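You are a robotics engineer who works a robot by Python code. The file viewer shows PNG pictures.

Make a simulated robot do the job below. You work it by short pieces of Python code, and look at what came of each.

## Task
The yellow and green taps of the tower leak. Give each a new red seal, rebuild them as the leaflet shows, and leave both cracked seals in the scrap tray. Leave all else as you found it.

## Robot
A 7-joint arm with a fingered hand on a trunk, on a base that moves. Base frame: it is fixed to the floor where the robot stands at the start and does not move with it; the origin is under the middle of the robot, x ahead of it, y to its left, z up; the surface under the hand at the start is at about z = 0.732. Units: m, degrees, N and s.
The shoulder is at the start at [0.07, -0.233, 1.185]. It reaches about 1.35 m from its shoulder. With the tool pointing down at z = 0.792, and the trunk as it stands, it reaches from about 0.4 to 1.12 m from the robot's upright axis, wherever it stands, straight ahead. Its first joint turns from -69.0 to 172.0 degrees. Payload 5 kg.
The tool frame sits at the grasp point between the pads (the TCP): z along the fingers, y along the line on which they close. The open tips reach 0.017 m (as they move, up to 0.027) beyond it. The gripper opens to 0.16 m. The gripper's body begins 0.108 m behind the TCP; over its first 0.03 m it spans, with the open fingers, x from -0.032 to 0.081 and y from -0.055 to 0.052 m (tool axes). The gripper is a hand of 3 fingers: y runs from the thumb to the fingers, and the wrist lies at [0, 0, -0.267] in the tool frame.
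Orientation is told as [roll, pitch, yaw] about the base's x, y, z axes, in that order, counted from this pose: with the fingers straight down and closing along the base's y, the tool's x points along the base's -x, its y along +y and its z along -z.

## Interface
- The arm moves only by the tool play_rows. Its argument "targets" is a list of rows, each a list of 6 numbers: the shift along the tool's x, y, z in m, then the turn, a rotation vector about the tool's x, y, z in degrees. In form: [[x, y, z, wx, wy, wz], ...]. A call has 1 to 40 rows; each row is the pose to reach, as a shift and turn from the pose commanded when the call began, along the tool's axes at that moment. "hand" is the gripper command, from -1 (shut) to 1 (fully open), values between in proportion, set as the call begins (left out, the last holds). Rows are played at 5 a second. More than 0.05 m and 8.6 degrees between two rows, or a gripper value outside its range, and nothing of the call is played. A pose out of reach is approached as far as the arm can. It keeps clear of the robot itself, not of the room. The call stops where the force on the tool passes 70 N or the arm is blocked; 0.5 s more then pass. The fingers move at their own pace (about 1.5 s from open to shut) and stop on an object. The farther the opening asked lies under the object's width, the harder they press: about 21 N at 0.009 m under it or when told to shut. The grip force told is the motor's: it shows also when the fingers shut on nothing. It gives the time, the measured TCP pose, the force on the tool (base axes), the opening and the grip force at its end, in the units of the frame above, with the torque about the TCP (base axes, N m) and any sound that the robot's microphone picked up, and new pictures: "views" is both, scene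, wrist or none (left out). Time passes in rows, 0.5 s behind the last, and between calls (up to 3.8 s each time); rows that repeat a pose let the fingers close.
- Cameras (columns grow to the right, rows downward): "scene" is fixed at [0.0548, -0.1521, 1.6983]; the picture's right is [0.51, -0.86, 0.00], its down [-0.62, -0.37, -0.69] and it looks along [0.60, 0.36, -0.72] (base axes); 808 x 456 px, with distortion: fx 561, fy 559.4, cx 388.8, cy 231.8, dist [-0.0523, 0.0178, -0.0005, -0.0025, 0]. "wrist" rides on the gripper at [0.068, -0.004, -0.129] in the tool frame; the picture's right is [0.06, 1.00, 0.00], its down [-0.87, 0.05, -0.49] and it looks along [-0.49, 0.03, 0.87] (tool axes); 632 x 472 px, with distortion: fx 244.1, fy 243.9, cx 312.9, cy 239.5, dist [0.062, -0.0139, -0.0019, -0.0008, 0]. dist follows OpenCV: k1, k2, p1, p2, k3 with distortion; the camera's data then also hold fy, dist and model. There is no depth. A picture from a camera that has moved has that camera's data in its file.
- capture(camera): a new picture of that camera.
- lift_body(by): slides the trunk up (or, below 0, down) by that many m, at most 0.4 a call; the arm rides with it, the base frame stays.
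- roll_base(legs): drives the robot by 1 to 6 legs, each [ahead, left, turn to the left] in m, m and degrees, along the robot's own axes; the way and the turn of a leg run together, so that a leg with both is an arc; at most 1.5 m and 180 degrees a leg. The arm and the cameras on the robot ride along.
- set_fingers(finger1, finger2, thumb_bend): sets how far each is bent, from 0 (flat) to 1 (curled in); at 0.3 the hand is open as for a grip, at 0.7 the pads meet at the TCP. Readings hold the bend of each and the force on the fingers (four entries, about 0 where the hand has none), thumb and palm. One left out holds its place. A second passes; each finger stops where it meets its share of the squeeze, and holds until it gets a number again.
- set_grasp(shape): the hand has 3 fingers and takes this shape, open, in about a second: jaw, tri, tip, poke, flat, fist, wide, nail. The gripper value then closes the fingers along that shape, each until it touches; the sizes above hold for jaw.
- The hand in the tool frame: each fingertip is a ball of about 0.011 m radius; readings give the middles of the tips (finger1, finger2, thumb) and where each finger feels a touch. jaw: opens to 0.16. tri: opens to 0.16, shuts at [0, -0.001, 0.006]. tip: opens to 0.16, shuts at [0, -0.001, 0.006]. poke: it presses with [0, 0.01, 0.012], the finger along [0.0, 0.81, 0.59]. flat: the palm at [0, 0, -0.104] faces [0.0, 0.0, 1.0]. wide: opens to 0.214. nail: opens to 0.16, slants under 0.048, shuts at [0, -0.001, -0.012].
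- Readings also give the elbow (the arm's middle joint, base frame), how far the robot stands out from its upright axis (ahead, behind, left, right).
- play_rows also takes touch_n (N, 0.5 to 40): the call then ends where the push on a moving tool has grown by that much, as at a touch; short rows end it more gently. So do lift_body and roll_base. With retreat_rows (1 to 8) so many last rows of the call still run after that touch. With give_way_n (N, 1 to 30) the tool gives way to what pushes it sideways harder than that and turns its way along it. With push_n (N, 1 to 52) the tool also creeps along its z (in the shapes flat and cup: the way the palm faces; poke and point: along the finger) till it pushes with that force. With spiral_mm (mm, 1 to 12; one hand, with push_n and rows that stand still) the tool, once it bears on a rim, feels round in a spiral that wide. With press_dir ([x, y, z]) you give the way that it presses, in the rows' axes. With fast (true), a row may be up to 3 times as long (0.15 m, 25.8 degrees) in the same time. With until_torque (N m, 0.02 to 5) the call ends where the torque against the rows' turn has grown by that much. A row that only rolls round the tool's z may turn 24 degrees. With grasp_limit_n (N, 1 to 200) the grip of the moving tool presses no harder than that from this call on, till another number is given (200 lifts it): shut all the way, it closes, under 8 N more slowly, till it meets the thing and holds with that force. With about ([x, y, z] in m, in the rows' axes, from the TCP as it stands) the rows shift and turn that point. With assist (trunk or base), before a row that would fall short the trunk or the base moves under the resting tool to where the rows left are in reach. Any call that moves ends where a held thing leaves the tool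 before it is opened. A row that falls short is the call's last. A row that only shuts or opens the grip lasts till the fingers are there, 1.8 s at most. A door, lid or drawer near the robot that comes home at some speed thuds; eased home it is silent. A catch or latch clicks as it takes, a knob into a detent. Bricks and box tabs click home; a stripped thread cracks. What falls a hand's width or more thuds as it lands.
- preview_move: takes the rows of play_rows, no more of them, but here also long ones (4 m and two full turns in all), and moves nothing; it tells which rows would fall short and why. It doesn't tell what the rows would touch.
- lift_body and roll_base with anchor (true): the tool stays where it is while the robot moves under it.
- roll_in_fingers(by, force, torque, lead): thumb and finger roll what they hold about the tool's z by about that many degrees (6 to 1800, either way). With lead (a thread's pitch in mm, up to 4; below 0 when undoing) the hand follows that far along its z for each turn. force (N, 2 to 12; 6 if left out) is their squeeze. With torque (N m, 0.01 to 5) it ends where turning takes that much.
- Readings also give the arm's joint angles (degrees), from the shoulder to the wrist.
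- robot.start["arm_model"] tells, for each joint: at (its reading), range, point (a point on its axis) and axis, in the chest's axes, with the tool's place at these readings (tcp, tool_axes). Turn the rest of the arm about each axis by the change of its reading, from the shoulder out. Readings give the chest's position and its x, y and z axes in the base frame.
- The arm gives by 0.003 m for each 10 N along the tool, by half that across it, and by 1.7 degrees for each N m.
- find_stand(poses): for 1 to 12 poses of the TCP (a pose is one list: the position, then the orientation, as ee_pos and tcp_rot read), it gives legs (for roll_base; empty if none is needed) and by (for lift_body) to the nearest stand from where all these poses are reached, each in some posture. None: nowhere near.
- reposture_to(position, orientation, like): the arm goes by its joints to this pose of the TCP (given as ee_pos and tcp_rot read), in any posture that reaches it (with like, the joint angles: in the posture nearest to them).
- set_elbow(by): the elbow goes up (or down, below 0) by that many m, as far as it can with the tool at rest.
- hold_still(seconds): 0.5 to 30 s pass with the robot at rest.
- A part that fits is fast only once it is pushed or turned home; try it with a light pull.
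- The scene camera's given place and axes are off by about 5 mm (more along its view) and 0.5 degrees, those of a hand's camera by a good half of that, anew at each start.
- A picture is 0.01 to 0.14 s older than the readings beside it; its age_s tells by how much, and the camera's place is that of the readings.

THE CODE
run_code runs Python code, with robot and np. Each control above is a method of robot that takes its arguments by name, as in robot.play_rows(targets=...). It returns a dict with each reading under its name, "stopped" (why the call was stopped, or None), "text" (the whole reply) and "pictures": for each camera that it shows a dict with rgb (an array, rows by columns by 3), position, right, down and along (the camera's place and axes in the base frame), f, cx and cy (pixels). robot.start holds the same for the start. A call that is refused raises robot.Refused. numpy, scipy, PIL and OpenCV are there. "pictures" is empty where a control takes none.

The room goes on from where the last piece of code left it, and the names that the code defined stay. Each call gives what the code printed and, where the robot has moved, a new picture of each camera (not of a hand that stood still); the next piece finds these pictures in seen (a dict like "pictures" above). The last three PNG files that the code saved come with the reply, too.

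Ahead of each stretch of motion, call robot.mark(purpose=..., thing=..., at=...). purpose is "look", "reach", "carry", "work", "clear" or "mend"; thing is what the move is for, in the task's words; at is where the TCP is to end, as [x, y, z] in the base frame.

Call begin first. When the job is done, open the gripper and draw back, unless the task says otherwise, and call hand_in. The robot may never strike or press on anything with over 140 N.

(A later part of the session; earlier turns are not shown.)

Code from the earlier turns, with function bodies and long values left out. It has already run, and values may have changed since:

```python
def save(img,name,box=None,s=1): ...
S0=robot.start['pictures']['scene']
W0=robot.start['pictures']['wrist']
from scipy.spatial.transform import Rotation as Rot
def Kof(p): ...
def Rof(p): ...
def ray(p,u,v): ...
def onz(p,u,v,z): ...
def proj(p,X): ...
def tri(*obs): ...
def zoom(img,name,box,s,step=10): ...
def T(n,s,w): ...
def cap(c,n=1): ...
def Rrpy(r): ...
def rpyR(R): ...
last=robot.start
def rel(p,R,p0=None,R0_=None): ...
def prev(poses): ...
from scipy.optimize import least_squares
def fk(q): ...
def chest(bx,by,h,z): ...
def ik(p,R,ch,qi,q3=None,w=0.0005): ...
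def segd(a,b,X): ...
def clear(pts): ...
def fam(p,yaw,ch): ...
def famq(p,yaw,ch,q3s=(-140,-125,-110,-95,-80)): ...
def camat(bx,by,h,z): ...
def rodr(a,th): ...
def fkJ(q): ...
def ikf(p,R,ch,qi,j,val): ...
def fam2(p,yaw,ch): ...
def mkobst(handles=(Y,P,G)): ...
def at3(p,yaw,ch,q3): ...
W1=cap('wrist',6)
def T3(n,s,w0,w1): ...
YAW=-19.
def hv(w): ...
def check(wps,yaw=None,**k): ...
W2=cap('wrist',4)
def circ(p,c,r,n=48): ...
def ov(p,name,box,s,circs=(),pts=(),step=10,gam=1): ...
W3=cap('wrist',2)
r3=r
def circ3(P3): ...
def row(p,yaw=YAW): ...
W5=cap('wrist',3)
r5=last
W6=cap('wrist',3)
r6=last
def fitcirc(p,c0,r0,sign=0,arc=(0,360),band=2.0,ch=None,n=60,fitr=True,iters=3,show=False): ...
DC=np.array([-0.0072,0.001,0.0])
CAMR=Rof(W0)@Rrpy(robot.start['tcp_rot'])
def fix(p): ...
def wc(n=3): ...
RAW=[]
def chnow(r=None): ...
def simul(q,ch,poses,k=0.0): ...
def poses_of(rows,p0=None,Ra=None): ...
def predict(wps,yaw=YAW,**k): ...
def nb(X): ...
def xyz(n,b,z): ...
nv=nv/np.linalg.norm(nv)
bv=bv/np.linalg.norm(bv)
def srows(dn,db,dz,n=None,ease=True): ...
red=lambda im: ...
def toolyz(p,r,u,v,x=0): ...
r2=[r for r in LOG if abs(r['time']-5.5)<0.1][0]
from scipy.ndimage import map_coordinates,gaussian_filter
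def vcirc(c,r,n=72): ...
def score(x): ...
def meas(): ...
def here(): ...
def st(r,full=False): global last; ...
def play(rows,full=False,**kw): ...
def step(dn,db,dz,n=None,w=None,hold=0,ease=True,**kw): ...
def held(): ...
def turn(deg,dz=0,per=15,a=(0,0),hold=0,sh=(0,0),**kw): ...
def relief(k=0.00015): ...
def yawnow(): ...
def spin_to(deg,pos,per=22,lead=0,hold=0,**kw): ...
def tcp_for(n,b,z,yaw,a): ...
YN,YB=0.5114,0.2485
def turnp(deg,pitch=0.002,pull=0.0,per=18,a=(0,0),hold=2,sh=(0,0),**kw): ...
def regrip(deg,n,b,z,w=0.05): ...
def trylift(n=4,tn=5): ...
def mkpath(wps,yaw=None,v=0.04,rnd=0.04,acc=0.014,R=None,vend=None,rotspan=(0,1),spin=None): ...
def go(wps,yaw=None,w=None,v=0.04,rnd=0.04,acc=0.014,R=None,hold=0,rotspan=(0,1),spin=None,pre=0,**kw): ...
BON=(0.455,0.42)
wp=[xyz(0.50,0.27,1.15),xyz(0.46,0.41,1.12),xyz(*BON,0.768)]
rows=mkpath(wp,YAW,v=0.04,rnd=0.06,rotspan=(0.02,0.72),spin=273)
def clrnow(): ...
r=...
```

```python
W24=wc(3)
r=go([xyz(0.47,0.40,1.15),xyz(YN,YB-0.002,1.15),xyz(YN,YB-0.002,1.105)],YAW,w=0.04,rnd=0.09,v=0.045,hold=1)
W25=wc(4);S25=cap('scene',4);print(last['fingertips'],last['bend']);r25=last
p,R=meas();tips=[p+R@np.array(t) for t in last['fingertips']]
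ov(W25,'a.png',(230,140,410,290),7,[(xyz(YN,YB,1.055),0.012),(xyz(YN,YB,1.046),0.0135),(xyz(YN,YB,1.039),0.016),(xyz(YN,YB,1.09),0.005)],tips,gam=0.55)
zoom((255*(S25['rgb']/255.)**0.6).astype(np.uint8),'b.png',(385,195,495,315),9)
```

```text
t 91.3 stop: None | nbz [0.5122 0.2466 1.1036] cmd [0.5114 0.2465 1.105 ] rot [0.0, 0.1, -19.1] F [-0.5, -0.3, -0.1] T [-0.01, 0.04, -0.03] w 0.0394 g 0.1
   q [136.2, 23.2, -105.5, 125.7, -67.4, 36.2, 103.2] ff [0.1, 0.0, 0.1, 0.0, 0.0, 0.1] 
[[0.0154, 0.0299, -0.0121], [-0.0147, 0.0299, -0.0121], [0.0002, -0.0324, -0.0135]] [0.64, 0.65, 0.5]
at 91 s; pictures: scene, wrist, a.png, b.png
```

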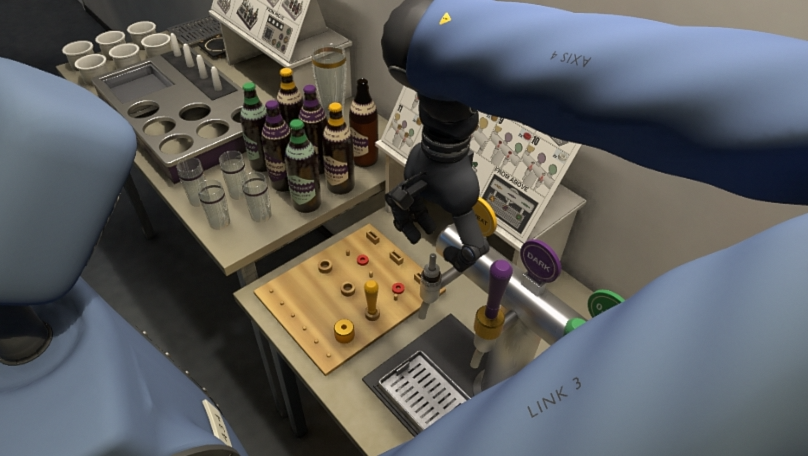

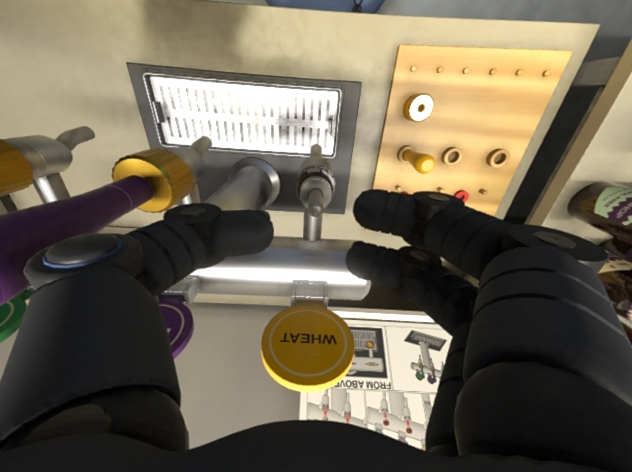

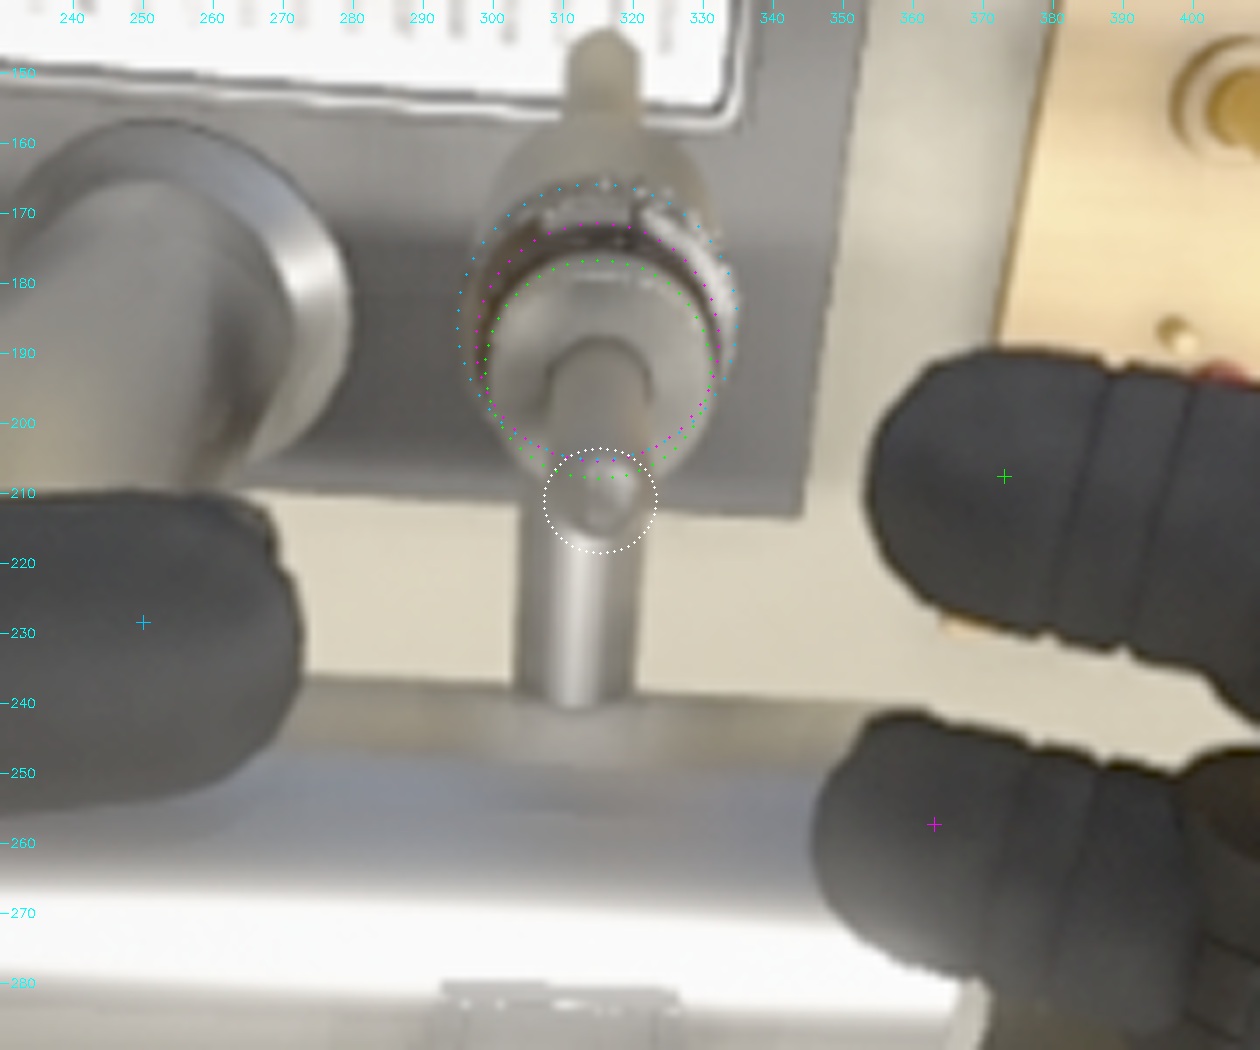

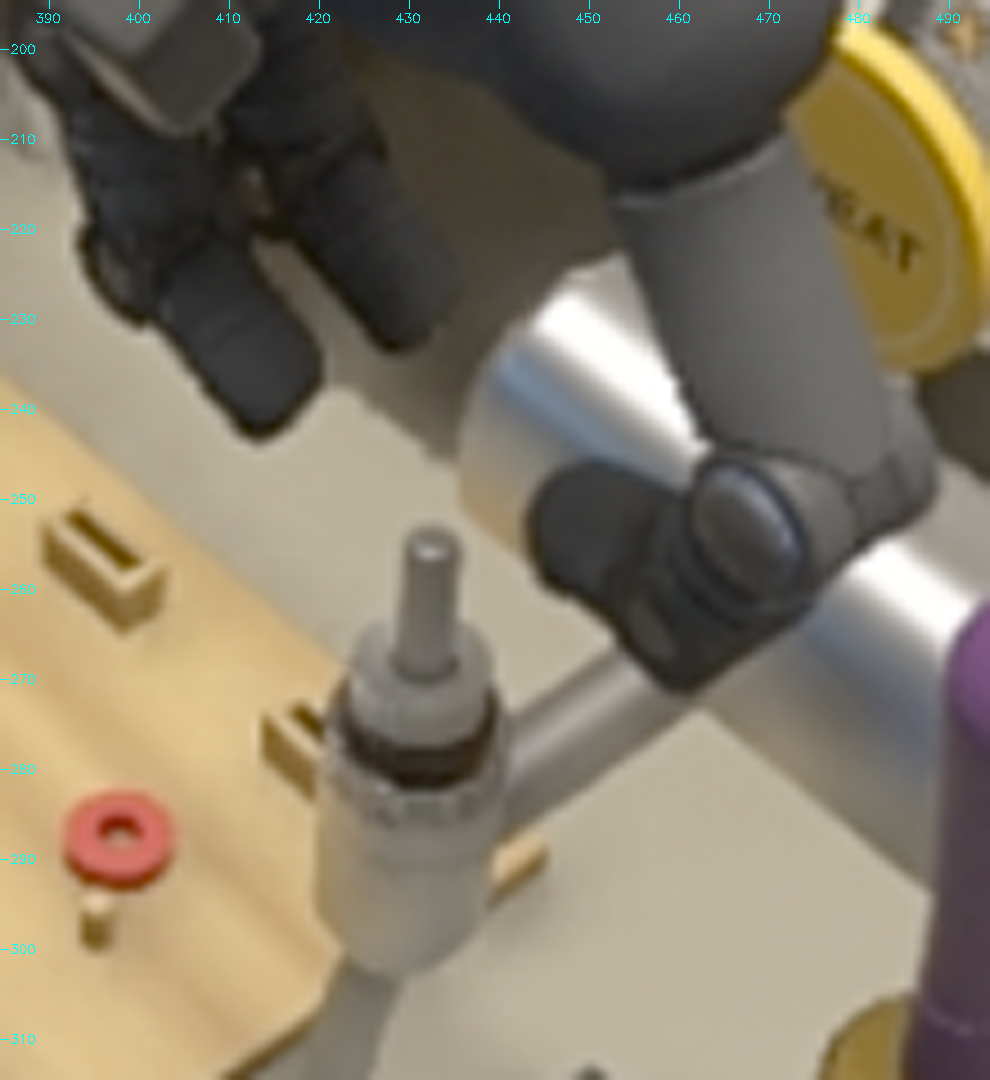

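```python
RAWV={'W1':W1,'W2':W2,'W3':W3,'W6':W6}
def unfix(p):
    q=dict(p);Rt=Rof(p).T@CAMR;q['position']=np.array(p['position'])-Rt@DC;return q
for nme in 'W7 W9 W10 W11 W12 W13 W14 W15 W16 W21 W22 W23 W24 W25'.split(): RAWV[nme]=unfix(globals()[nme])
RAWV['W0']=W0
names=list(RAWV)
def vpose(p,cal,d):
    Rt=Rof(p).T@CAMR
    Rn=Rof(p)@Rt@Rot.from_rotvec(cal[3:6],degrees=True).as_matrix().T@Rt.T@Rot.from_rotvec(d[3:6],degrees=True).as_matrix().T
    return np.array(p['position'])+Rt@cal[:3]+d[:3],Rn
def fproj(pos,Rn,X,p=W0):
    c=(X-pos)@Rn.T;x=c[:,0]/c[:,2];y=c[:,1]/c[:,2];k1,k2,p1,p2,_=p['dist'];r2=x*x+y*y;f=1+k1*r2+k2*r2*r2
    return np.c_[p['f']*(x*f+2*p1*x*y+p2*(r2+2*x*x))+p['cx'],p['fy']*(y*f+p1*(r2+2*y*y)+2*p2*x*y)+p['cy']]
print([nb(onz(W24,*uv,0.731)) for uv in ((274.5,71),(546.5,87),(277.5,313))],nb(onz(fix(W1),347,198.5,0.731)))
par=dict(zb=0.731,n0=0.372,n1=0.695,b0=0.381,b1=0.637,ang=0.0,zr=0.743,rn=0.5325,rb1=0.594,rb2=0.509,rr=0.010,zs=0.738,sAn=0.612,sAb=0.5577,sBn=0.6202,sBb=0.4403,rs=0.0136,
         yn=0.5114,yb=0.2485,pn=0.5114,pb=0.1285,zbon=1.062,rbon=0.0185)
def curves(P_):
    C={};a=P_['ang']
    t=np.linspace(0.04,0.96,30)
    def ln(n0,b0,n1,b1,on,ob):
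        n=n0+(n1-n0)*t;b=b0+(b1-b0)*t;n,b=n+a*(b-0.51),b-a*(n-0.53)
        return np.outer(n,nv)+np.outer(b,bv)+[0,0,P_['zb']],np.tile(on*nv+ob*bv,(len(t),1))
    C['front']=ln(P_['n0'],P_['b0'],P_['n0'],P_['b1'],-1,0);C['back']=ln(P_['n1'],P_['b0'],P_['n1'],P_['b1'],1,0)
    C['right']=ln(P_['n0'],P_['b0'],P_['n1'],P_['b0'],0,-1);C['left']=ln(P_['n0'],P_['b1'],P_['n1'],P_['b1'],0,1)
    th=np.linspace(0,2*np.pi,24,endpoint=False);D=np.outer(np.cos(th),nv)+np.outer(np.sin(th),bv)
    for k,n,b,z,r in (('ring1',P_['rn'],P_['rb1'],P_['zr'],P_['rr']),('ring2',P_['rn'],P_['rb2'],P_['zr'],P_['rr']),('sealA',P_['sAn'],P_['sAb'],P_['zs'],P_['rs']),('sealB',P_['sBn'],P_['sBb'],P_['zs'],P_['rs'])):
        C[k]=(xyz(n,b,z)+r*D,D)
    return C
def find(nme,cal,d,P_,band):
    p=RAWV[nme];pos,Rn=vpose(p,cal,d);img=p['rgb'].astype(float);out=[]
    for k,(X,D) in curves(P_).items():
        uv=fproj(pos,Rn,X);T=np.cross([0,0,1],D);tg=fproj(pos,Rn,X+1e-4*T)-uv;nn=np.c_[tg[:,1],-tg[:,0]];nn/=np.linalg.norm(nn,axis=1)[:,None]
        nn*=np.sign(((fproj(pos,Rn,X+1e-4*D)-uv)*nn).sum(1))[:,None]
        if k.startswith('ring'): g=img.mean(2);thr=12
        elif k.startswith('seal'): g=-(img[...,0]-img[...,1]);thr=12
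        else: g=-(img[...,0]-img[...,2]);thr=8
        s=np.arange(-band,band+.01,0.1)
        for i in range(len(X)):
            if not(8<uv[i,0]<624 and 8<uv[i,1]<464) or (X[i]-pos)@Rn[2]<0.05: continue
            if not k.startswith('ring') and (pos-X[i])@D[i]>0: continue
            Q=uv[i]+s[:,None]*nn[i]
            m=map_coordinates(g,(Q+.5*nn[i])[:,::-1].T,order=1)-map_coordinates(g,(Q-.5*nn[i])[:,::-1].T,order=1);m=gaussian_filter(m,3)
            j=m.argmax()
            ins=img[int(Q[j,1]-2*nn[i,1]+.5),int(Q[j,0]-2*nn[i,0]+.5)];ou=img[int(Q[j,1]+2*nn[i,1]+.5),int(Q[j,0]+2*nn[i,0]+.5)]
            if m[j]<thr or j in(0,len(s)-1) or ou.max()<50 or (not k.startswith('ring') and ins.max()<90): continue
            out.append((k,i,Q[j],nn[i]))
    return out
keys=list(par);x=np.r_[DC,0,0,0,[par[k] for k in keys],np.zeros(6*len(names))]
def unpack(x): return x[:6],dict(zip(keys,x[6:6+len(keys)])),x[6+len(keys):].reshape(-1,6)
x_init=x.copy()
for band in (3,2,1.5):
    cal,P_,ds=unpack(x);M={n_:find(n_,cal,d,P_,band) for n_,d in zip(names,ds)}
    MM={n_:(np.array([m[2] for m in M[n_]]),np.array([m[3] for m in M[n_]])) for n_ in names}
    def res(x):
        cal,P_,ds=unpack(x);C=curves(P_);r=[]
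        for n_,d in zip(names,ds):
            if M[n_]:
                X=np.array([C[k][0][i] for k,i,_,_ in M[n_]]);uv=fproj(*vpose(RAWV[n_],cal,d),X)
                e=((uv-MM[n_][0])*MM[n_][1]).sum(1)/0.4;r.append(np.sign(e)*np.sqrt(np.log1p(e*e)))
            r+=[d[:3]/0.0007,d[3:]/0.08]
        r+=[(cal[:2]-DC[:2])/0.003,[cal[2]/1e-5],cal[3:]/0.4,(x[6:6+len(keys)]-x_init[6:6+len(keys)])/0.02]
        return np.concatenate(r)
    s=least_squares(res,x,x_scale='jac',max_nfev=12);x=s.x
    cal,P_,ds=unpack(x);print(band,sum(len(m) for m in M.values()),s.cost,cal,{k:round(v,4) for k,v in P_.items()})
print({n_:len(M[n_]) for n_ in names});print(ds)
```

```text
[array([0.3733, 0.3759, 0.731 ]), array([0.3728, 0.6465, 0.731 ]), array([0.706 , 0.3759, 0.731 ])] [0.703  0.6462 0.731 ]
3 1244 199.03390289215832 [-0.0066  0.0016  0.      0.2358 -0.0557  0.0015] {'zb': np.float64(0.7325), 'n0': np.float64(0.3716), 'n1': np.float64(0.7015), 'b0': np.float64(0.3739), 'b1': np.float64(0.6309), 'ang': np.float64(-0.002), 'zr': np.float64(0.7472), 'rn': np.float64(0.5316), 'rb1': np.float64(0.594), 'rb2': np.float64(0.5089), 'rr': np.float64(0.0098), 'zs': np.float64(0.7419), 'sAn': np.float64(0.6103), 'sAb': np.float64(0.5559), 'sBn': np.float64(0.6184), 'sBb': np.float64(0.4405), 'rs': np.float64(0.013), 'yn': np.float64(0.5114), 'yb': np.float64(0.2485), 'pn': np.float64(0.5114), 'pb': np.float64(0.1285), 'zbon': np.float64(1.062), 'rbon': np.float64(0.0185)}
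2 1682 114.85775251260156 [-0.0068  0.0021  0.      0.2805 -0.0311  0.0344] {'zb': np.float64(0.7329), 'n0': np.float64(0.3719), 'n1': np.float64(0.7014), 'b0': np.float64(0.3743), 'b1': np.float64(0.6376), 'ang': np.float64(-0.0006), 'zr': np.float64(0.7473), 'rn': np.float64(0.5318), 'rb1': np.float64(0.5943), 'rb2': np.float64(0.5091), 'rr': np.float64(0.0101), 'zs': np.float64(0.7416), 'sAn': np.float64(0.6106), 'sAb': np.float64(0.5563), 'sBn': np.float64(0.6186), 'sBb': np.float64(0.4407), 'rs': np.float64(0.0131), 'yn': np.float64(0.5114), 'yb': np.float64(0.2485), 'pn': np.float64(0.5114), 'pb': np.float64(0.1285), 'zbon': np.float64(1.062), 'rbon': np.float64(0.0185)}
1.5 1683 101.76652502058353 [-0.0069  0.0021  0.      0.2825 -0.0166  0.0283] {'zb': np.float64(0.7328), 'n0': np.float64(0.3718), 'n1': np.float64(0.7014), 'b0': np.float64(0.3743), 'b1': np.float64(0.6399), 'ang': np.float64(-0.0008), 'zr': np.float64(0.7471), 'rn': np.float64(0.5318), 'rb1': np.float64(0.5945), 'rb2': np.float64(0.5092), 'rr': np.float64(0.0101), 'zs': np.float64(0.7415), 'sAn': np.float64(0.6106), 'sAb': np.float64(0.5563), 'sBn': np.float64(0.6186), 'sBb': np.float64(0.4407), 'rs': np.float64(0.0131), 'yn': np.float64(0.5114), 'yb': np.float64(0.2485), 'pn': np.float64(0.5114), 'pb': np.float64(0.1285), 'zbon': np.float64(1.062), 'rbon': np.float64(0.0185)}
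{'W1': 163, 'W2': 90, 'W3': 93, 'W6': 90, 'W7': 72, 'W9': 85, 'W10': 85, 'W11': 128, 'W12': 92, 'W13': 89, 'W14': 60, 'W15': 95, 'W16': 7, 'W21': 14, 'W22': 59, 'W23': 61, 'W24': 150, 'W25': 87, 'W0': 163}
[[-0.0001  0.      0.0005 -0.0162  0.0548  0.0459]
 [ 0.0003  0.0001  0.0003  0.0334 -0.0425 -0.0247]
 [ 0.0006 -0.     -0.0001 -0.005  -0.0712 -0.0421]
 [ 0.0006  0.0002 -0.0005 -0.0103 -0.0729  0.0007]
 [ 0.0005  0.0007 -0.001  -0.0203 -0.0033  0.112 ]
 [-0.0009 -0.0004  0.0001 -0.0434  0.0145  0.0742]
 [ 0.0004 -0.0004  0.0001  0.0261  0.0482  0.0266]
 [ 0.0006  0.0007 -0.0004  0.0425 -0.0057 -0.0173]
 [-0.0002  0.0002 -0.0001  0.0193  0.0228 -0.0232]
 [ 0.0006 -0.0001 -0.0004 -0.0347 -0.0686 -0.0375]
 [ 0.     -0.0003 -0.0004 -0.0576  0.0081 -0.0553]
 [-0.     -0.0001 -0.0003 -0.0431  0.0126 -0.0042]
 [-0.      0.      0.0001  0.0016  0.0019 -0.0001]
 [-0.0001  0.0001  0.0002  0.0102  0.0148 -0.    ]
 [-0.0009 -0.0013  0.0004 -0.0495  0.0288  0.0227]
 [-0.0005  0.0001  0.0004  0.0148  0.0168 -0.0051]
 [-0.0003  0.0001  0.0005 -0.0179  0.0171 -0.0263]
 [-0.0002  0.0002  0.0003  0.0343  0.0164 -0.0673]
 [-0.0002  0.0002  0.0002  0.0225  0.0103  0.0203]]
at 91 s; pictures: none, as the robot has not moved
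```

```python
DC=np.array([-0.0069,0.0021,-0.0007]);DR=np.array([0.28,-0.02,0.03])
def V(nme):
    i=names.index(nme);p=dict(RAWV[nme]);pos,Rn=vpose(p,np.r_[DC,DR],ds[i]);p['position']=pos;p['right'],p['down'],p['along']=Rn;return p
X,e=tri((V('W12'),314.2,203.5),(V('W13'),314.8,252.9),(V('W14'),314.9,251.6),(V('W15'),314.9,252.9),(V('W16'),312.9,251.3),(V('W25'),316,209.7));print('stem top',nb(X),e)
STEM=X
for nme,c0 in (('W12',1.062),('W13',1.062),('W14',1.062),('W15',1.063)):
    c,rr,e=fitcirc(V(nme),xyz(YN,YB,c0),0.0187,arc=(-80,80) if nme!='W15' else (100,260),band=2);print(nme,'bonnet top',nb(c),rr,e)
# scene camera from known points
ZB=0.732
pts=[(xyz(0.3718,0.3743,ZB),(325.7,374.2)),(xyz(0.7014,0.644,ZB),(369.3,223.3)),(xyz(0.7014,0.3743,ZB),(445,289.5)),(xyz(0.5318,0.5945,0.746),(324.5,264.7)),(xyz(0.5318,0.5092,0.746),(347.4,287.5)),(xyz(0.5318,0.424,0.746),(371.8,311.8)),(xyz(0.6106,0.5563,0.7405),(362.3,259.3)),(xyz(0.6186,0.4407,0.7405),(397.8,287.3)),(STEM,(432.3,255.3))]
def scam(x):
    p=dict(S0);p['position']=S0['position']+x[:3];p['right'],p['down'],p['along']=Rof(S0)@Rot.from_rotvec(x[3:],degrees=True).as_matrix().T;return p
s=least_squares(lambda x:np.r_[np.concatenate([(proj(scam(x),X)[0]-uv)/0.4 for X,uv in pts]),x[:3]/0.006,x[3:]/0.5],np.zeros(6),x_scale=[.001]*3+[.1]*3);print(s.x,s.fun.round(1))
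SX=s.x
def sc(n=3):
    p=scam(SX);p['rgb']=cap('scene',n)['rgb'];return p
def sfix(q):
    p=scam(SX);p['rgb']=q['rgb'];return p
n_,b_,_=nb(STEM)
cs=[(xyz(n_,b_,1.0585),0.012),(xyz(n_,b_,1.0495),0.013),(xyz(n_,b_,1.0415),0.013),(xyz(n_,b_,1.0415),0.016)]
ov(sfix(S25),'b.png',(412,245,452,305),18,cs,gam=0.6)
ov(V('W25'),'a.png',(285,158,345,222),17,cs,gam=0.6)
```

```text
stem top [0.5116 0.2491 1.0882] [0.0008, 0.0004, 0.0004, 0.0012, 0.0001, 0.0007]
W12 bonnet top [0.5125 0.2487 1.062 ] 0.019378236899048353 0.40825939415146034
W13 bonnet top [0.5122 0.2488 1.062 ] 0.019595181573856504 0.1983182435605598
W14 bonnet top [0.5132 0.2494 1.062 ] 0.01900224036909071 0.28379469624424974
W15 bonnet top [0.5125 0.2484 1.063 ] 0.019232890394131067 0.36769158877319374
[-0.004  -0.0029  0.0127 -0.1267 -0.4037  0.0246] [-1.8  0.3 -0.8  0.6  1.4 -1.4  0.   0.5  0.2 -0.3  0.8 -0.7 -0.1  0.1  0.2  0.7  0.1  0.1 -0.7 -0.5  2.1 -0.3 -0.8  0. ]
at 91 s; pictures: b.png, a.png
```

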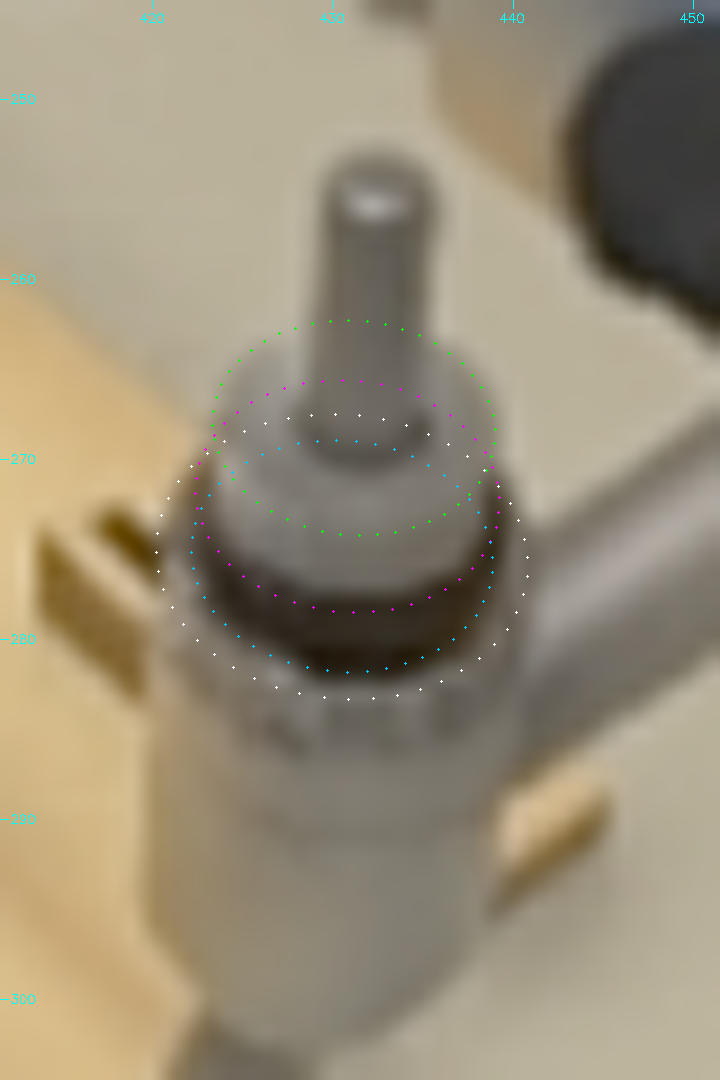

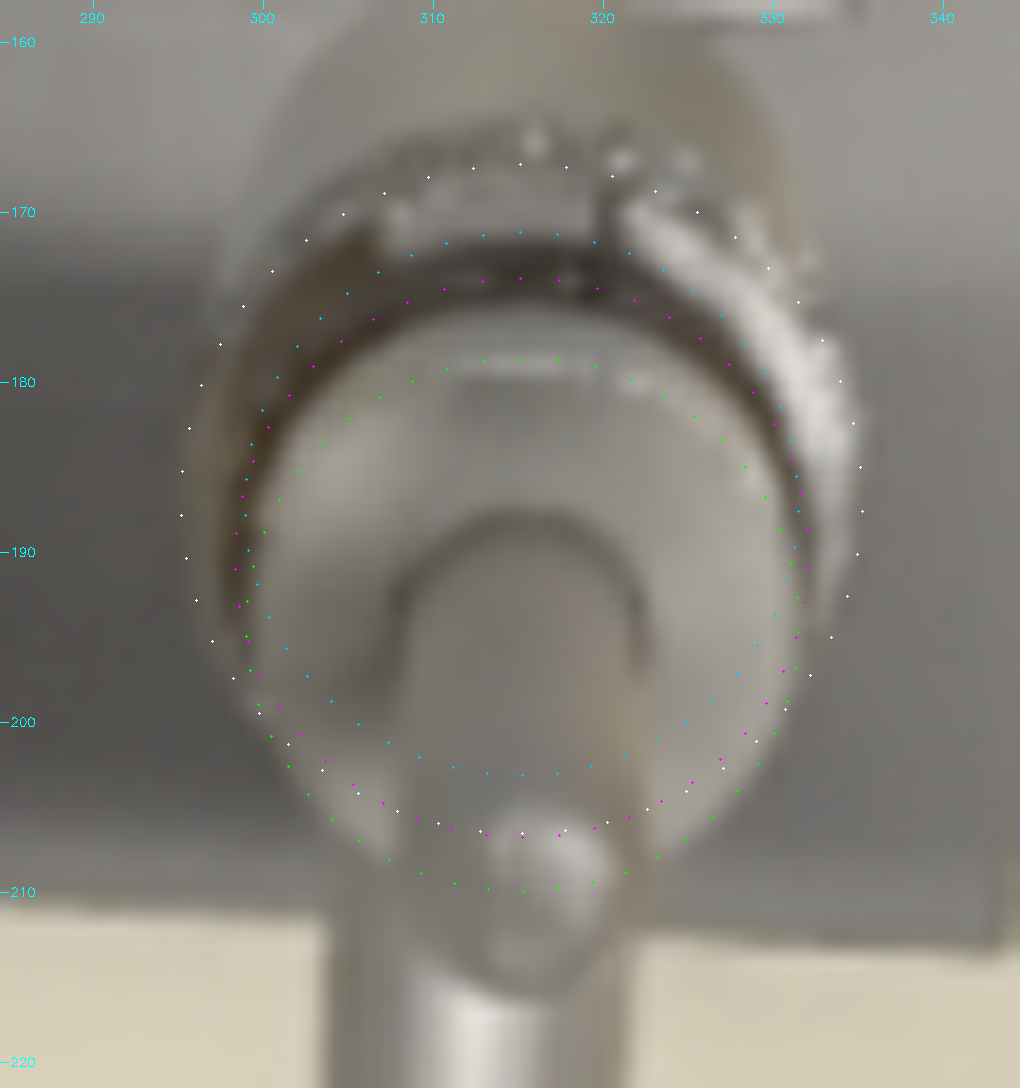

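```python
YN,YB=0.5116,0.2489
r=go([xyz(YN-0.0005,YB-0.002,1.0507)],YAW,w=0.036,v=0.02,acc=0.008,hold=1)
W26=wc(3);S26=sc(3)
ov(W26,'a.png',(250,160,390,290),8,[(xyz(YN,YB,1.058),0.012),(xyz(YN,YB,1.049),0.013),(xyz(YN,YB,1.041),0.016),(xyz(YN,YB,1.088),0.005)],gam=0.55)
ov(S26,'b.png',(385,225,485,315),10,gam=0.55)
print(last['fingertips'])
```

```text
t 92.7 stop: None | nbz [0.5123 0.2468 1.0493] cmd [0.5111 0.2469 1.0507] rot [0.0, 0.1, -19.1] F [0.3, 0.0, -0.9] T [-0.02, 0.01, 0.0] w 0.0355 g 0.1
   q [132.2, 22.5, -107.2, 127.9, -65.7, 30.3, 105.3] ff [0.0, 0.0, 0.1, 0.0, 0.0, 0.1] 
[[0.0147, 0.0282, -0.0113], [-0.0156, 0.0281, -0.0116], [-0.0008, -0.0303, -0.0133]]
at 93 s; pictures: scene, wrist, a.png, b.png
```

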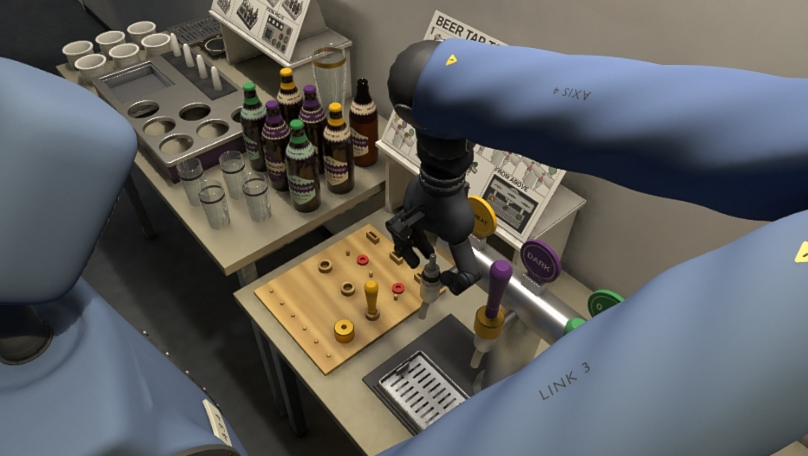

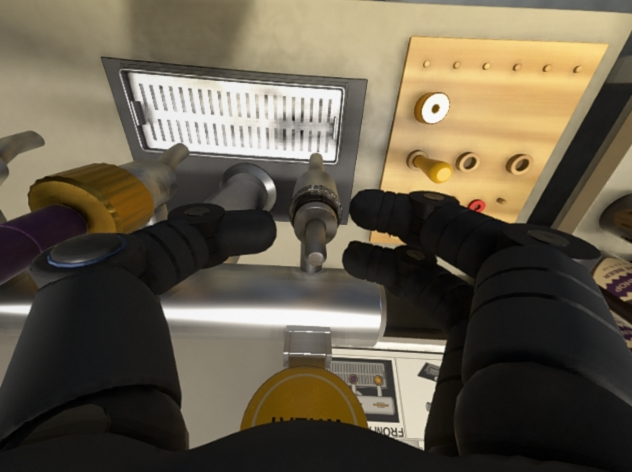

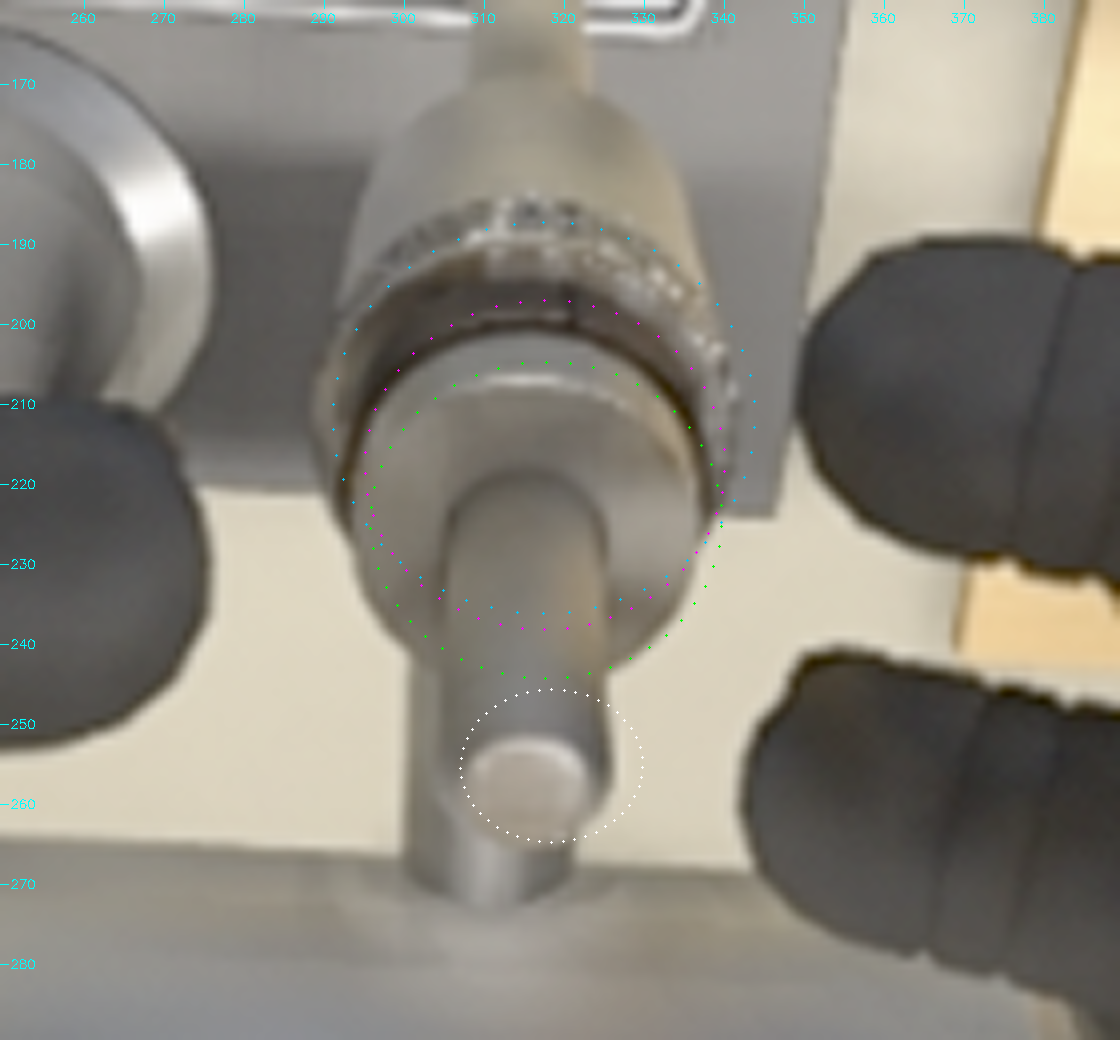

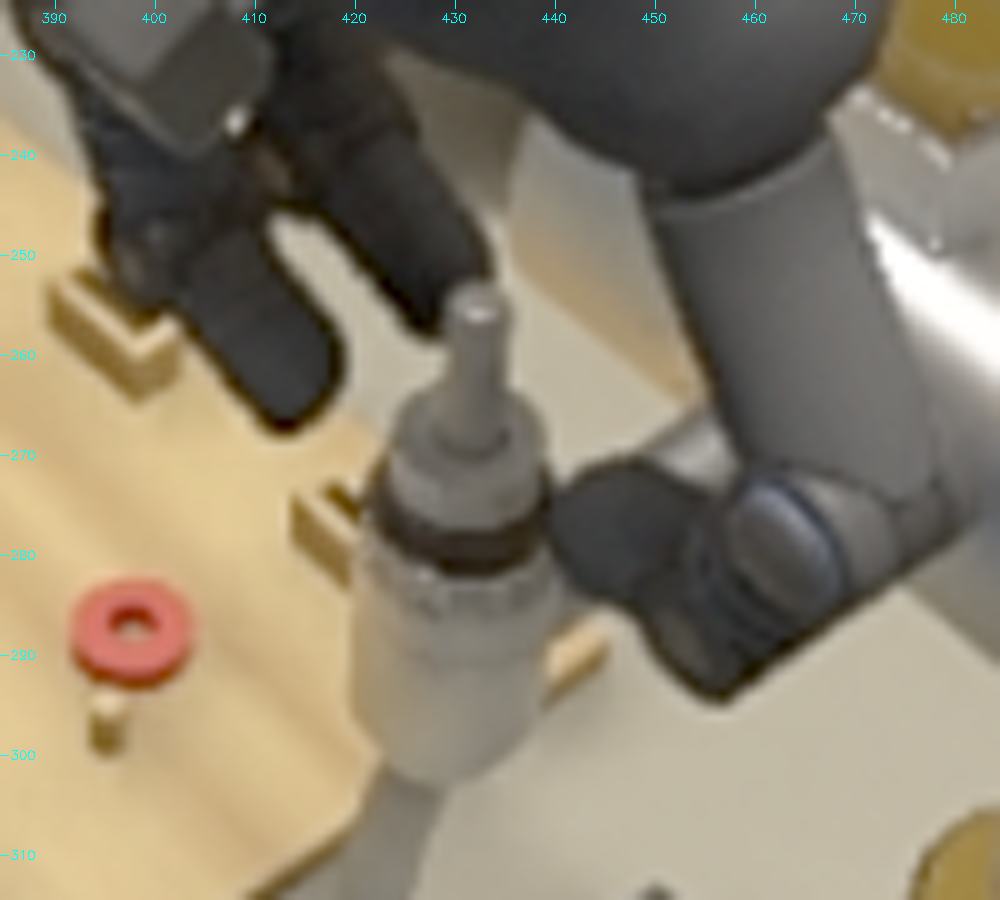

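```python
prs=[(W0,robot.start),(W2,r2),(W3,r3),(W5,r5),(W6,r6)]+RAW
cp=np.array([Rrpy(r_['tcp_rot']).T@(np.array(p_['position'])-np.array(r_['ee_pos'])) for p_,r_ in prs]);print(cp.mean(0),cp.std(0),len(cp))
CR=Rot.from_matrix(np.array([Rof(p_)@Rrpy(r_['tcp_rot']) for p_,r_ in prs])).mean().as_matrix();print(CR,Rot.from_matrix(CR@CAMR.T).as_rotvec(degrees=True))
CAMP=cp.mean(0);CAMR=CR
def camfrom(p,R,rgb):
    q=dict(W0);q['rgb']=rgb;q['position']=p+R@(CAMP+DC)
    q['right'],q['down'],q['along']=CAMR@Rot.from_rotvec(DR,degrees=True).as_matrix().T@R.T;return q
RT0=Rrpy([0,0,np.degrees(np.arctan2(nv[1],nv[0]))])
def tv(W):
    """the picture as seen from a TCP at the origin, pointing down and square to the table: n=-x_tool, b=y_tool, z=-z_tool"""
    return camfrom(np.zeros(3),RT0,W['rgb'])
T26=tv(W26)
for z in (0.007,0.0087,0.010):
    c,rr,e=fitcirc(T26,onz(T26,315.2,226,z),0.012,arc=[(30,100),(260,330)],band=1.5);c2,r2_,e2=fitcirc(T26,onz(T26,315.2,221,z-0.009),0.012,arc=(110,250),band=2,sign=-1);print(z,nb(c),rr,e,nb(c2),r2_,e2)
print('stem',nb(onz(T26,315.3,257.7,0.0387)))
```

```text
[ 0.0678 -0.0043 -0.1281] [0.0006 0.0007 0.0008] 25
[[ 0.0628  0.998   0.0001]
 [-0.8689  0.0547 -0.4919]
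 [-0.4909  0.0307  0.8707]] [ 0.0132 -0.0172  0.0536]
0.007 [-0.0001  0.0022  0.007 ] 0.012304125321852665 0.2407051734034178 [ 0.0006  0.0023 -0.002 ] 0.012520818264849113 0.033088489445786136
0.0087 [-0.001   0.0021  0.0087] 0.012133954739486636 0.233977562944672 [-0.0002  0.0022 -0.0003] 0.012370990658066527 0.03266162492397728
0.01 [-0.0016  0.0021  0.01  ] 0.011998055825580167 0.23102342298520667 [-0.0008  0.0022  0.001 ] 0.012237644603984727 0.032328718459811535
stem [-0.0009  0.0022  0.0387]
at 93 s; pictures: none, as the robot has not moved
```

```python
s0=here()[1].T@xyz(-0.0007,0,0)
r=play([[s0[0],s0[1],0,0,0,0]]*3,hand=-1,grasp_limit_n=8);held()
W27=wc(3);S27=sc(3)
ov(tv(W27),'a.png',(250,160,390,290),8,gam=0.55)
ov(S27,'b.png',(385,225,485,315),10,gam=0.55)
```

```text
t 94.7 stop: None | nbz [0.5118 0.2474 1.0504] cmd [0.5104 0.2469 1.0507] rot [0.0, 0.1, -19.1] F [0.4, 0.2, 1.4] T [-0.02, 0.0, -0.04] w 0.0102 g 7.9
   q [132.3, 22.5, -107.0, 128.0, -65.7, 30.4, 105.4] ff [4.5, 4.8, 0.0, 0.0, 7.4, 0.0] {'mean force': [-0.03, -0.07, 0.79], 'touch': [[0.0094, 0.0067, -0.0018], [-0.0088, 0.0063, -0.0023], [0.0001, -0.0121, -0.0031]]}
tips centre [ 0.0002 -0.0004] r 0.0093 nbz [0.5116 0.247  1.0449] [[0.0147, 0.0139, -0.0117], [-0.0145, 0.0137, -0.0115], [-0.0003, -0.0207, -0.0133]] [[0.0094, 0.0067, -0.0018], [-0.0088, 0.0063, -0.0023], [0.0001, -0.0121, -0.0031]]
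at 95 s; pictures: scene, wrist, a.png, b.png
```

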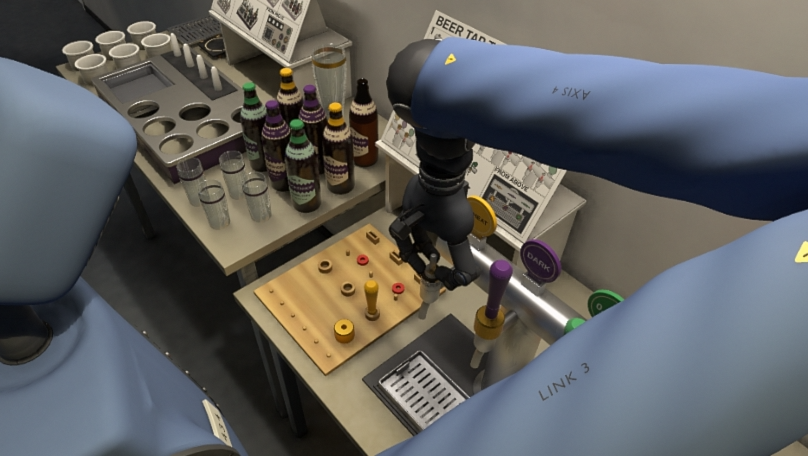

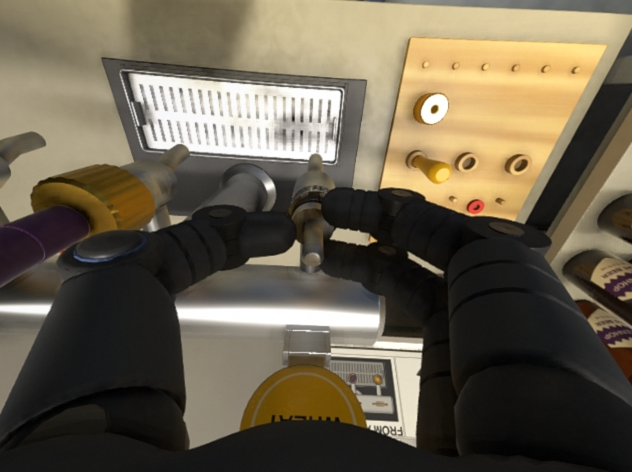

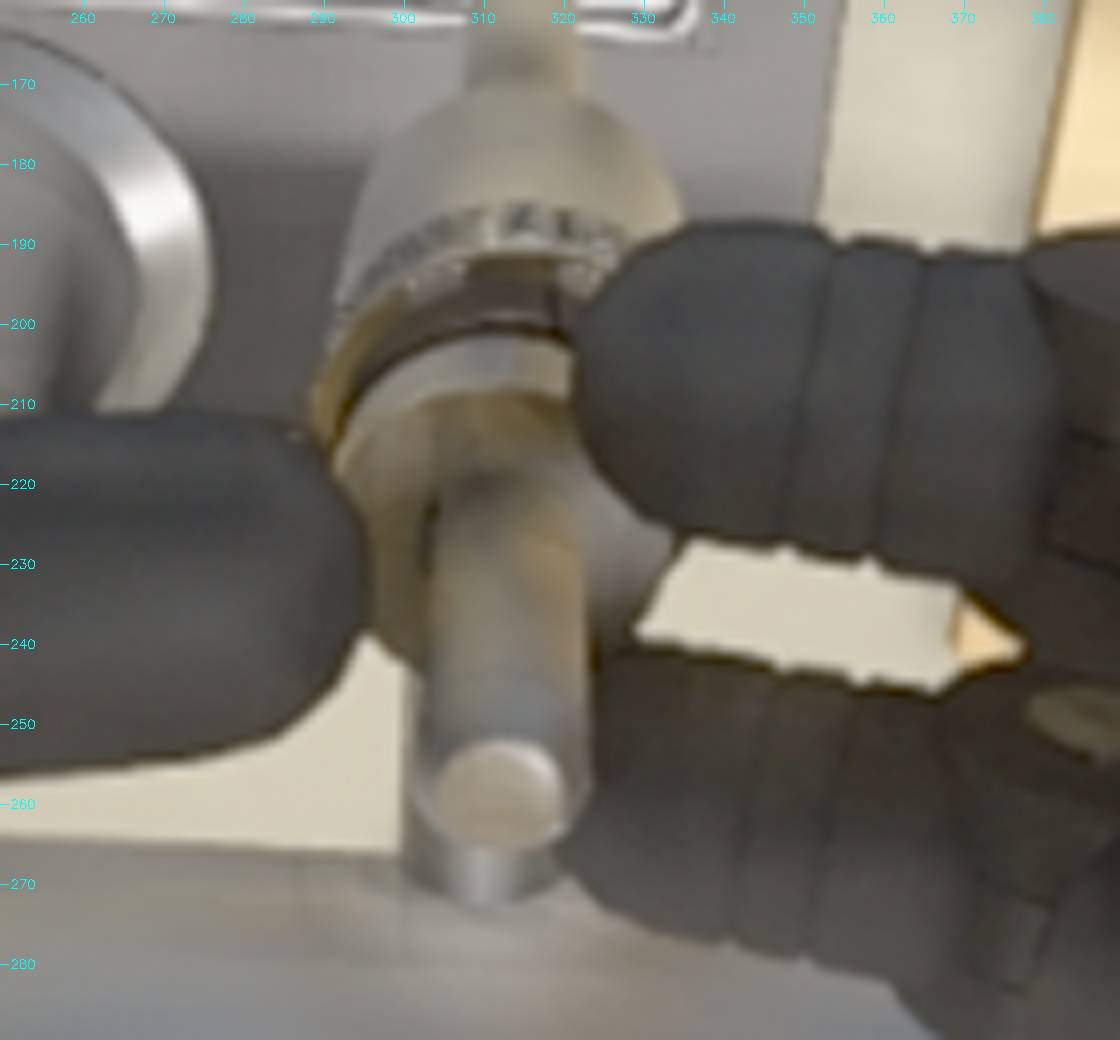

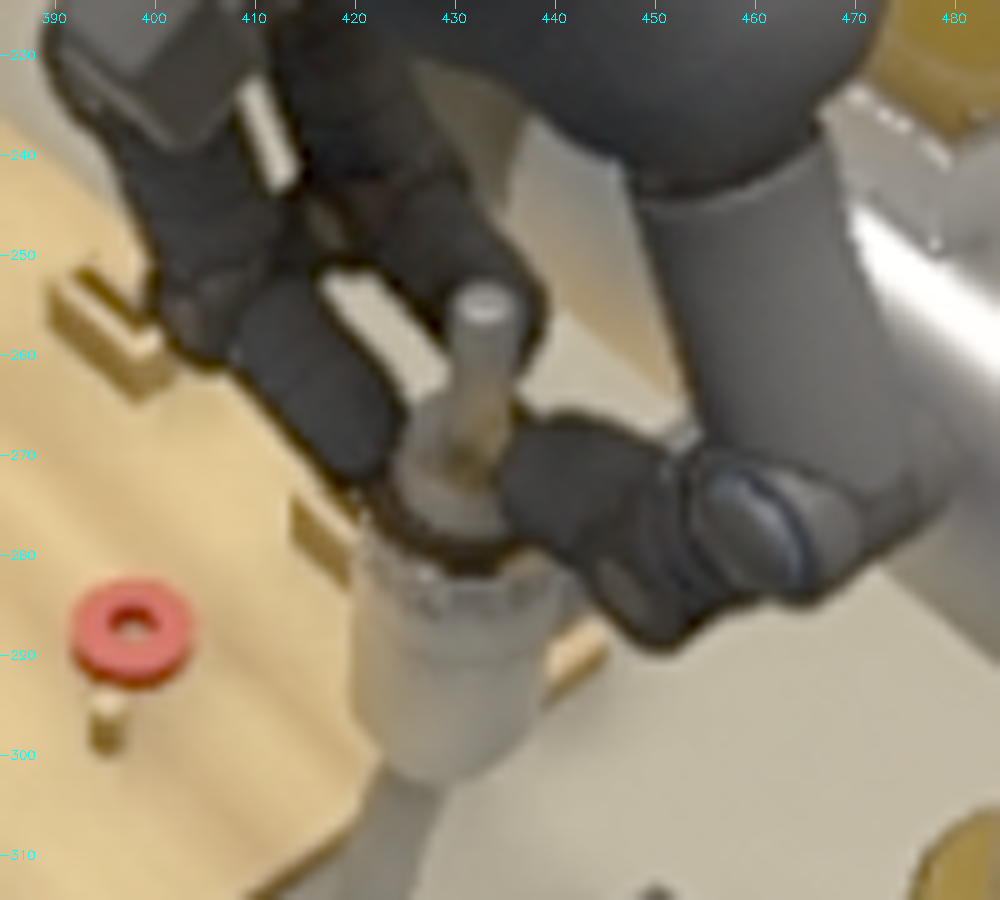

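```python
robot.mark(purpose='carry',thing='white washer of the yellow tap to the board',at=list(xyz(0.455,0.53,0.732)))
R=here()[1]
rows=[[*(R.T@xyz(0,0.0015,z)),0,0,0] for z in (0.001,0.004,0.009,0.016,0.024,0.032,0.040,0.047,0.052)]
r=play(rows);held()
W28=wc(3);S28=sc(3)
ov(tv(W28),'a.png',(250,150,390,280),8,gam=0.55)
ov(S28,'b.png',(385,210,485,315),10,gam=0.55)
```

```text
t 96.9 stop: None | nbz [0.5118 0.2477 1.1024] cmd [0.5104 0.2484 1.1027] rot [0.0, 0.0, -19.1] F [1.1, -0.5, 0.3] T [0.02, 0.01, 0.0] w 0.0097 g 8.0
   q [135.9, 23.2, -105.3, 125.8, -67.5, 35.9, 103.4] ff [5.2, 5.3, 0.1, 0.0, 7.1, 0.1] {'touch': [[0.0086, 0.007, -0.0023], [-0.0092, 0.0072, -0.0023], [-0.0003, -0.0121, -0.0033]]}
tips centre [ 0.0002 -0.0004] r 0.0093 nbz [0.5116 0.2473 1.0969] [[0.0147, 0.0139, -0.0117], [-0.0145, 0.0137, -0.0115], [-0.0003, -0.0207, -0.0133]] [[0.0086, 0.007, -0.0023], [-0.0092, 0.0072, -0.0023], [-0.0003, -0.0121, -0.0033]]
at 97 s; pictures: scene, wrist, a.png, b.png
```

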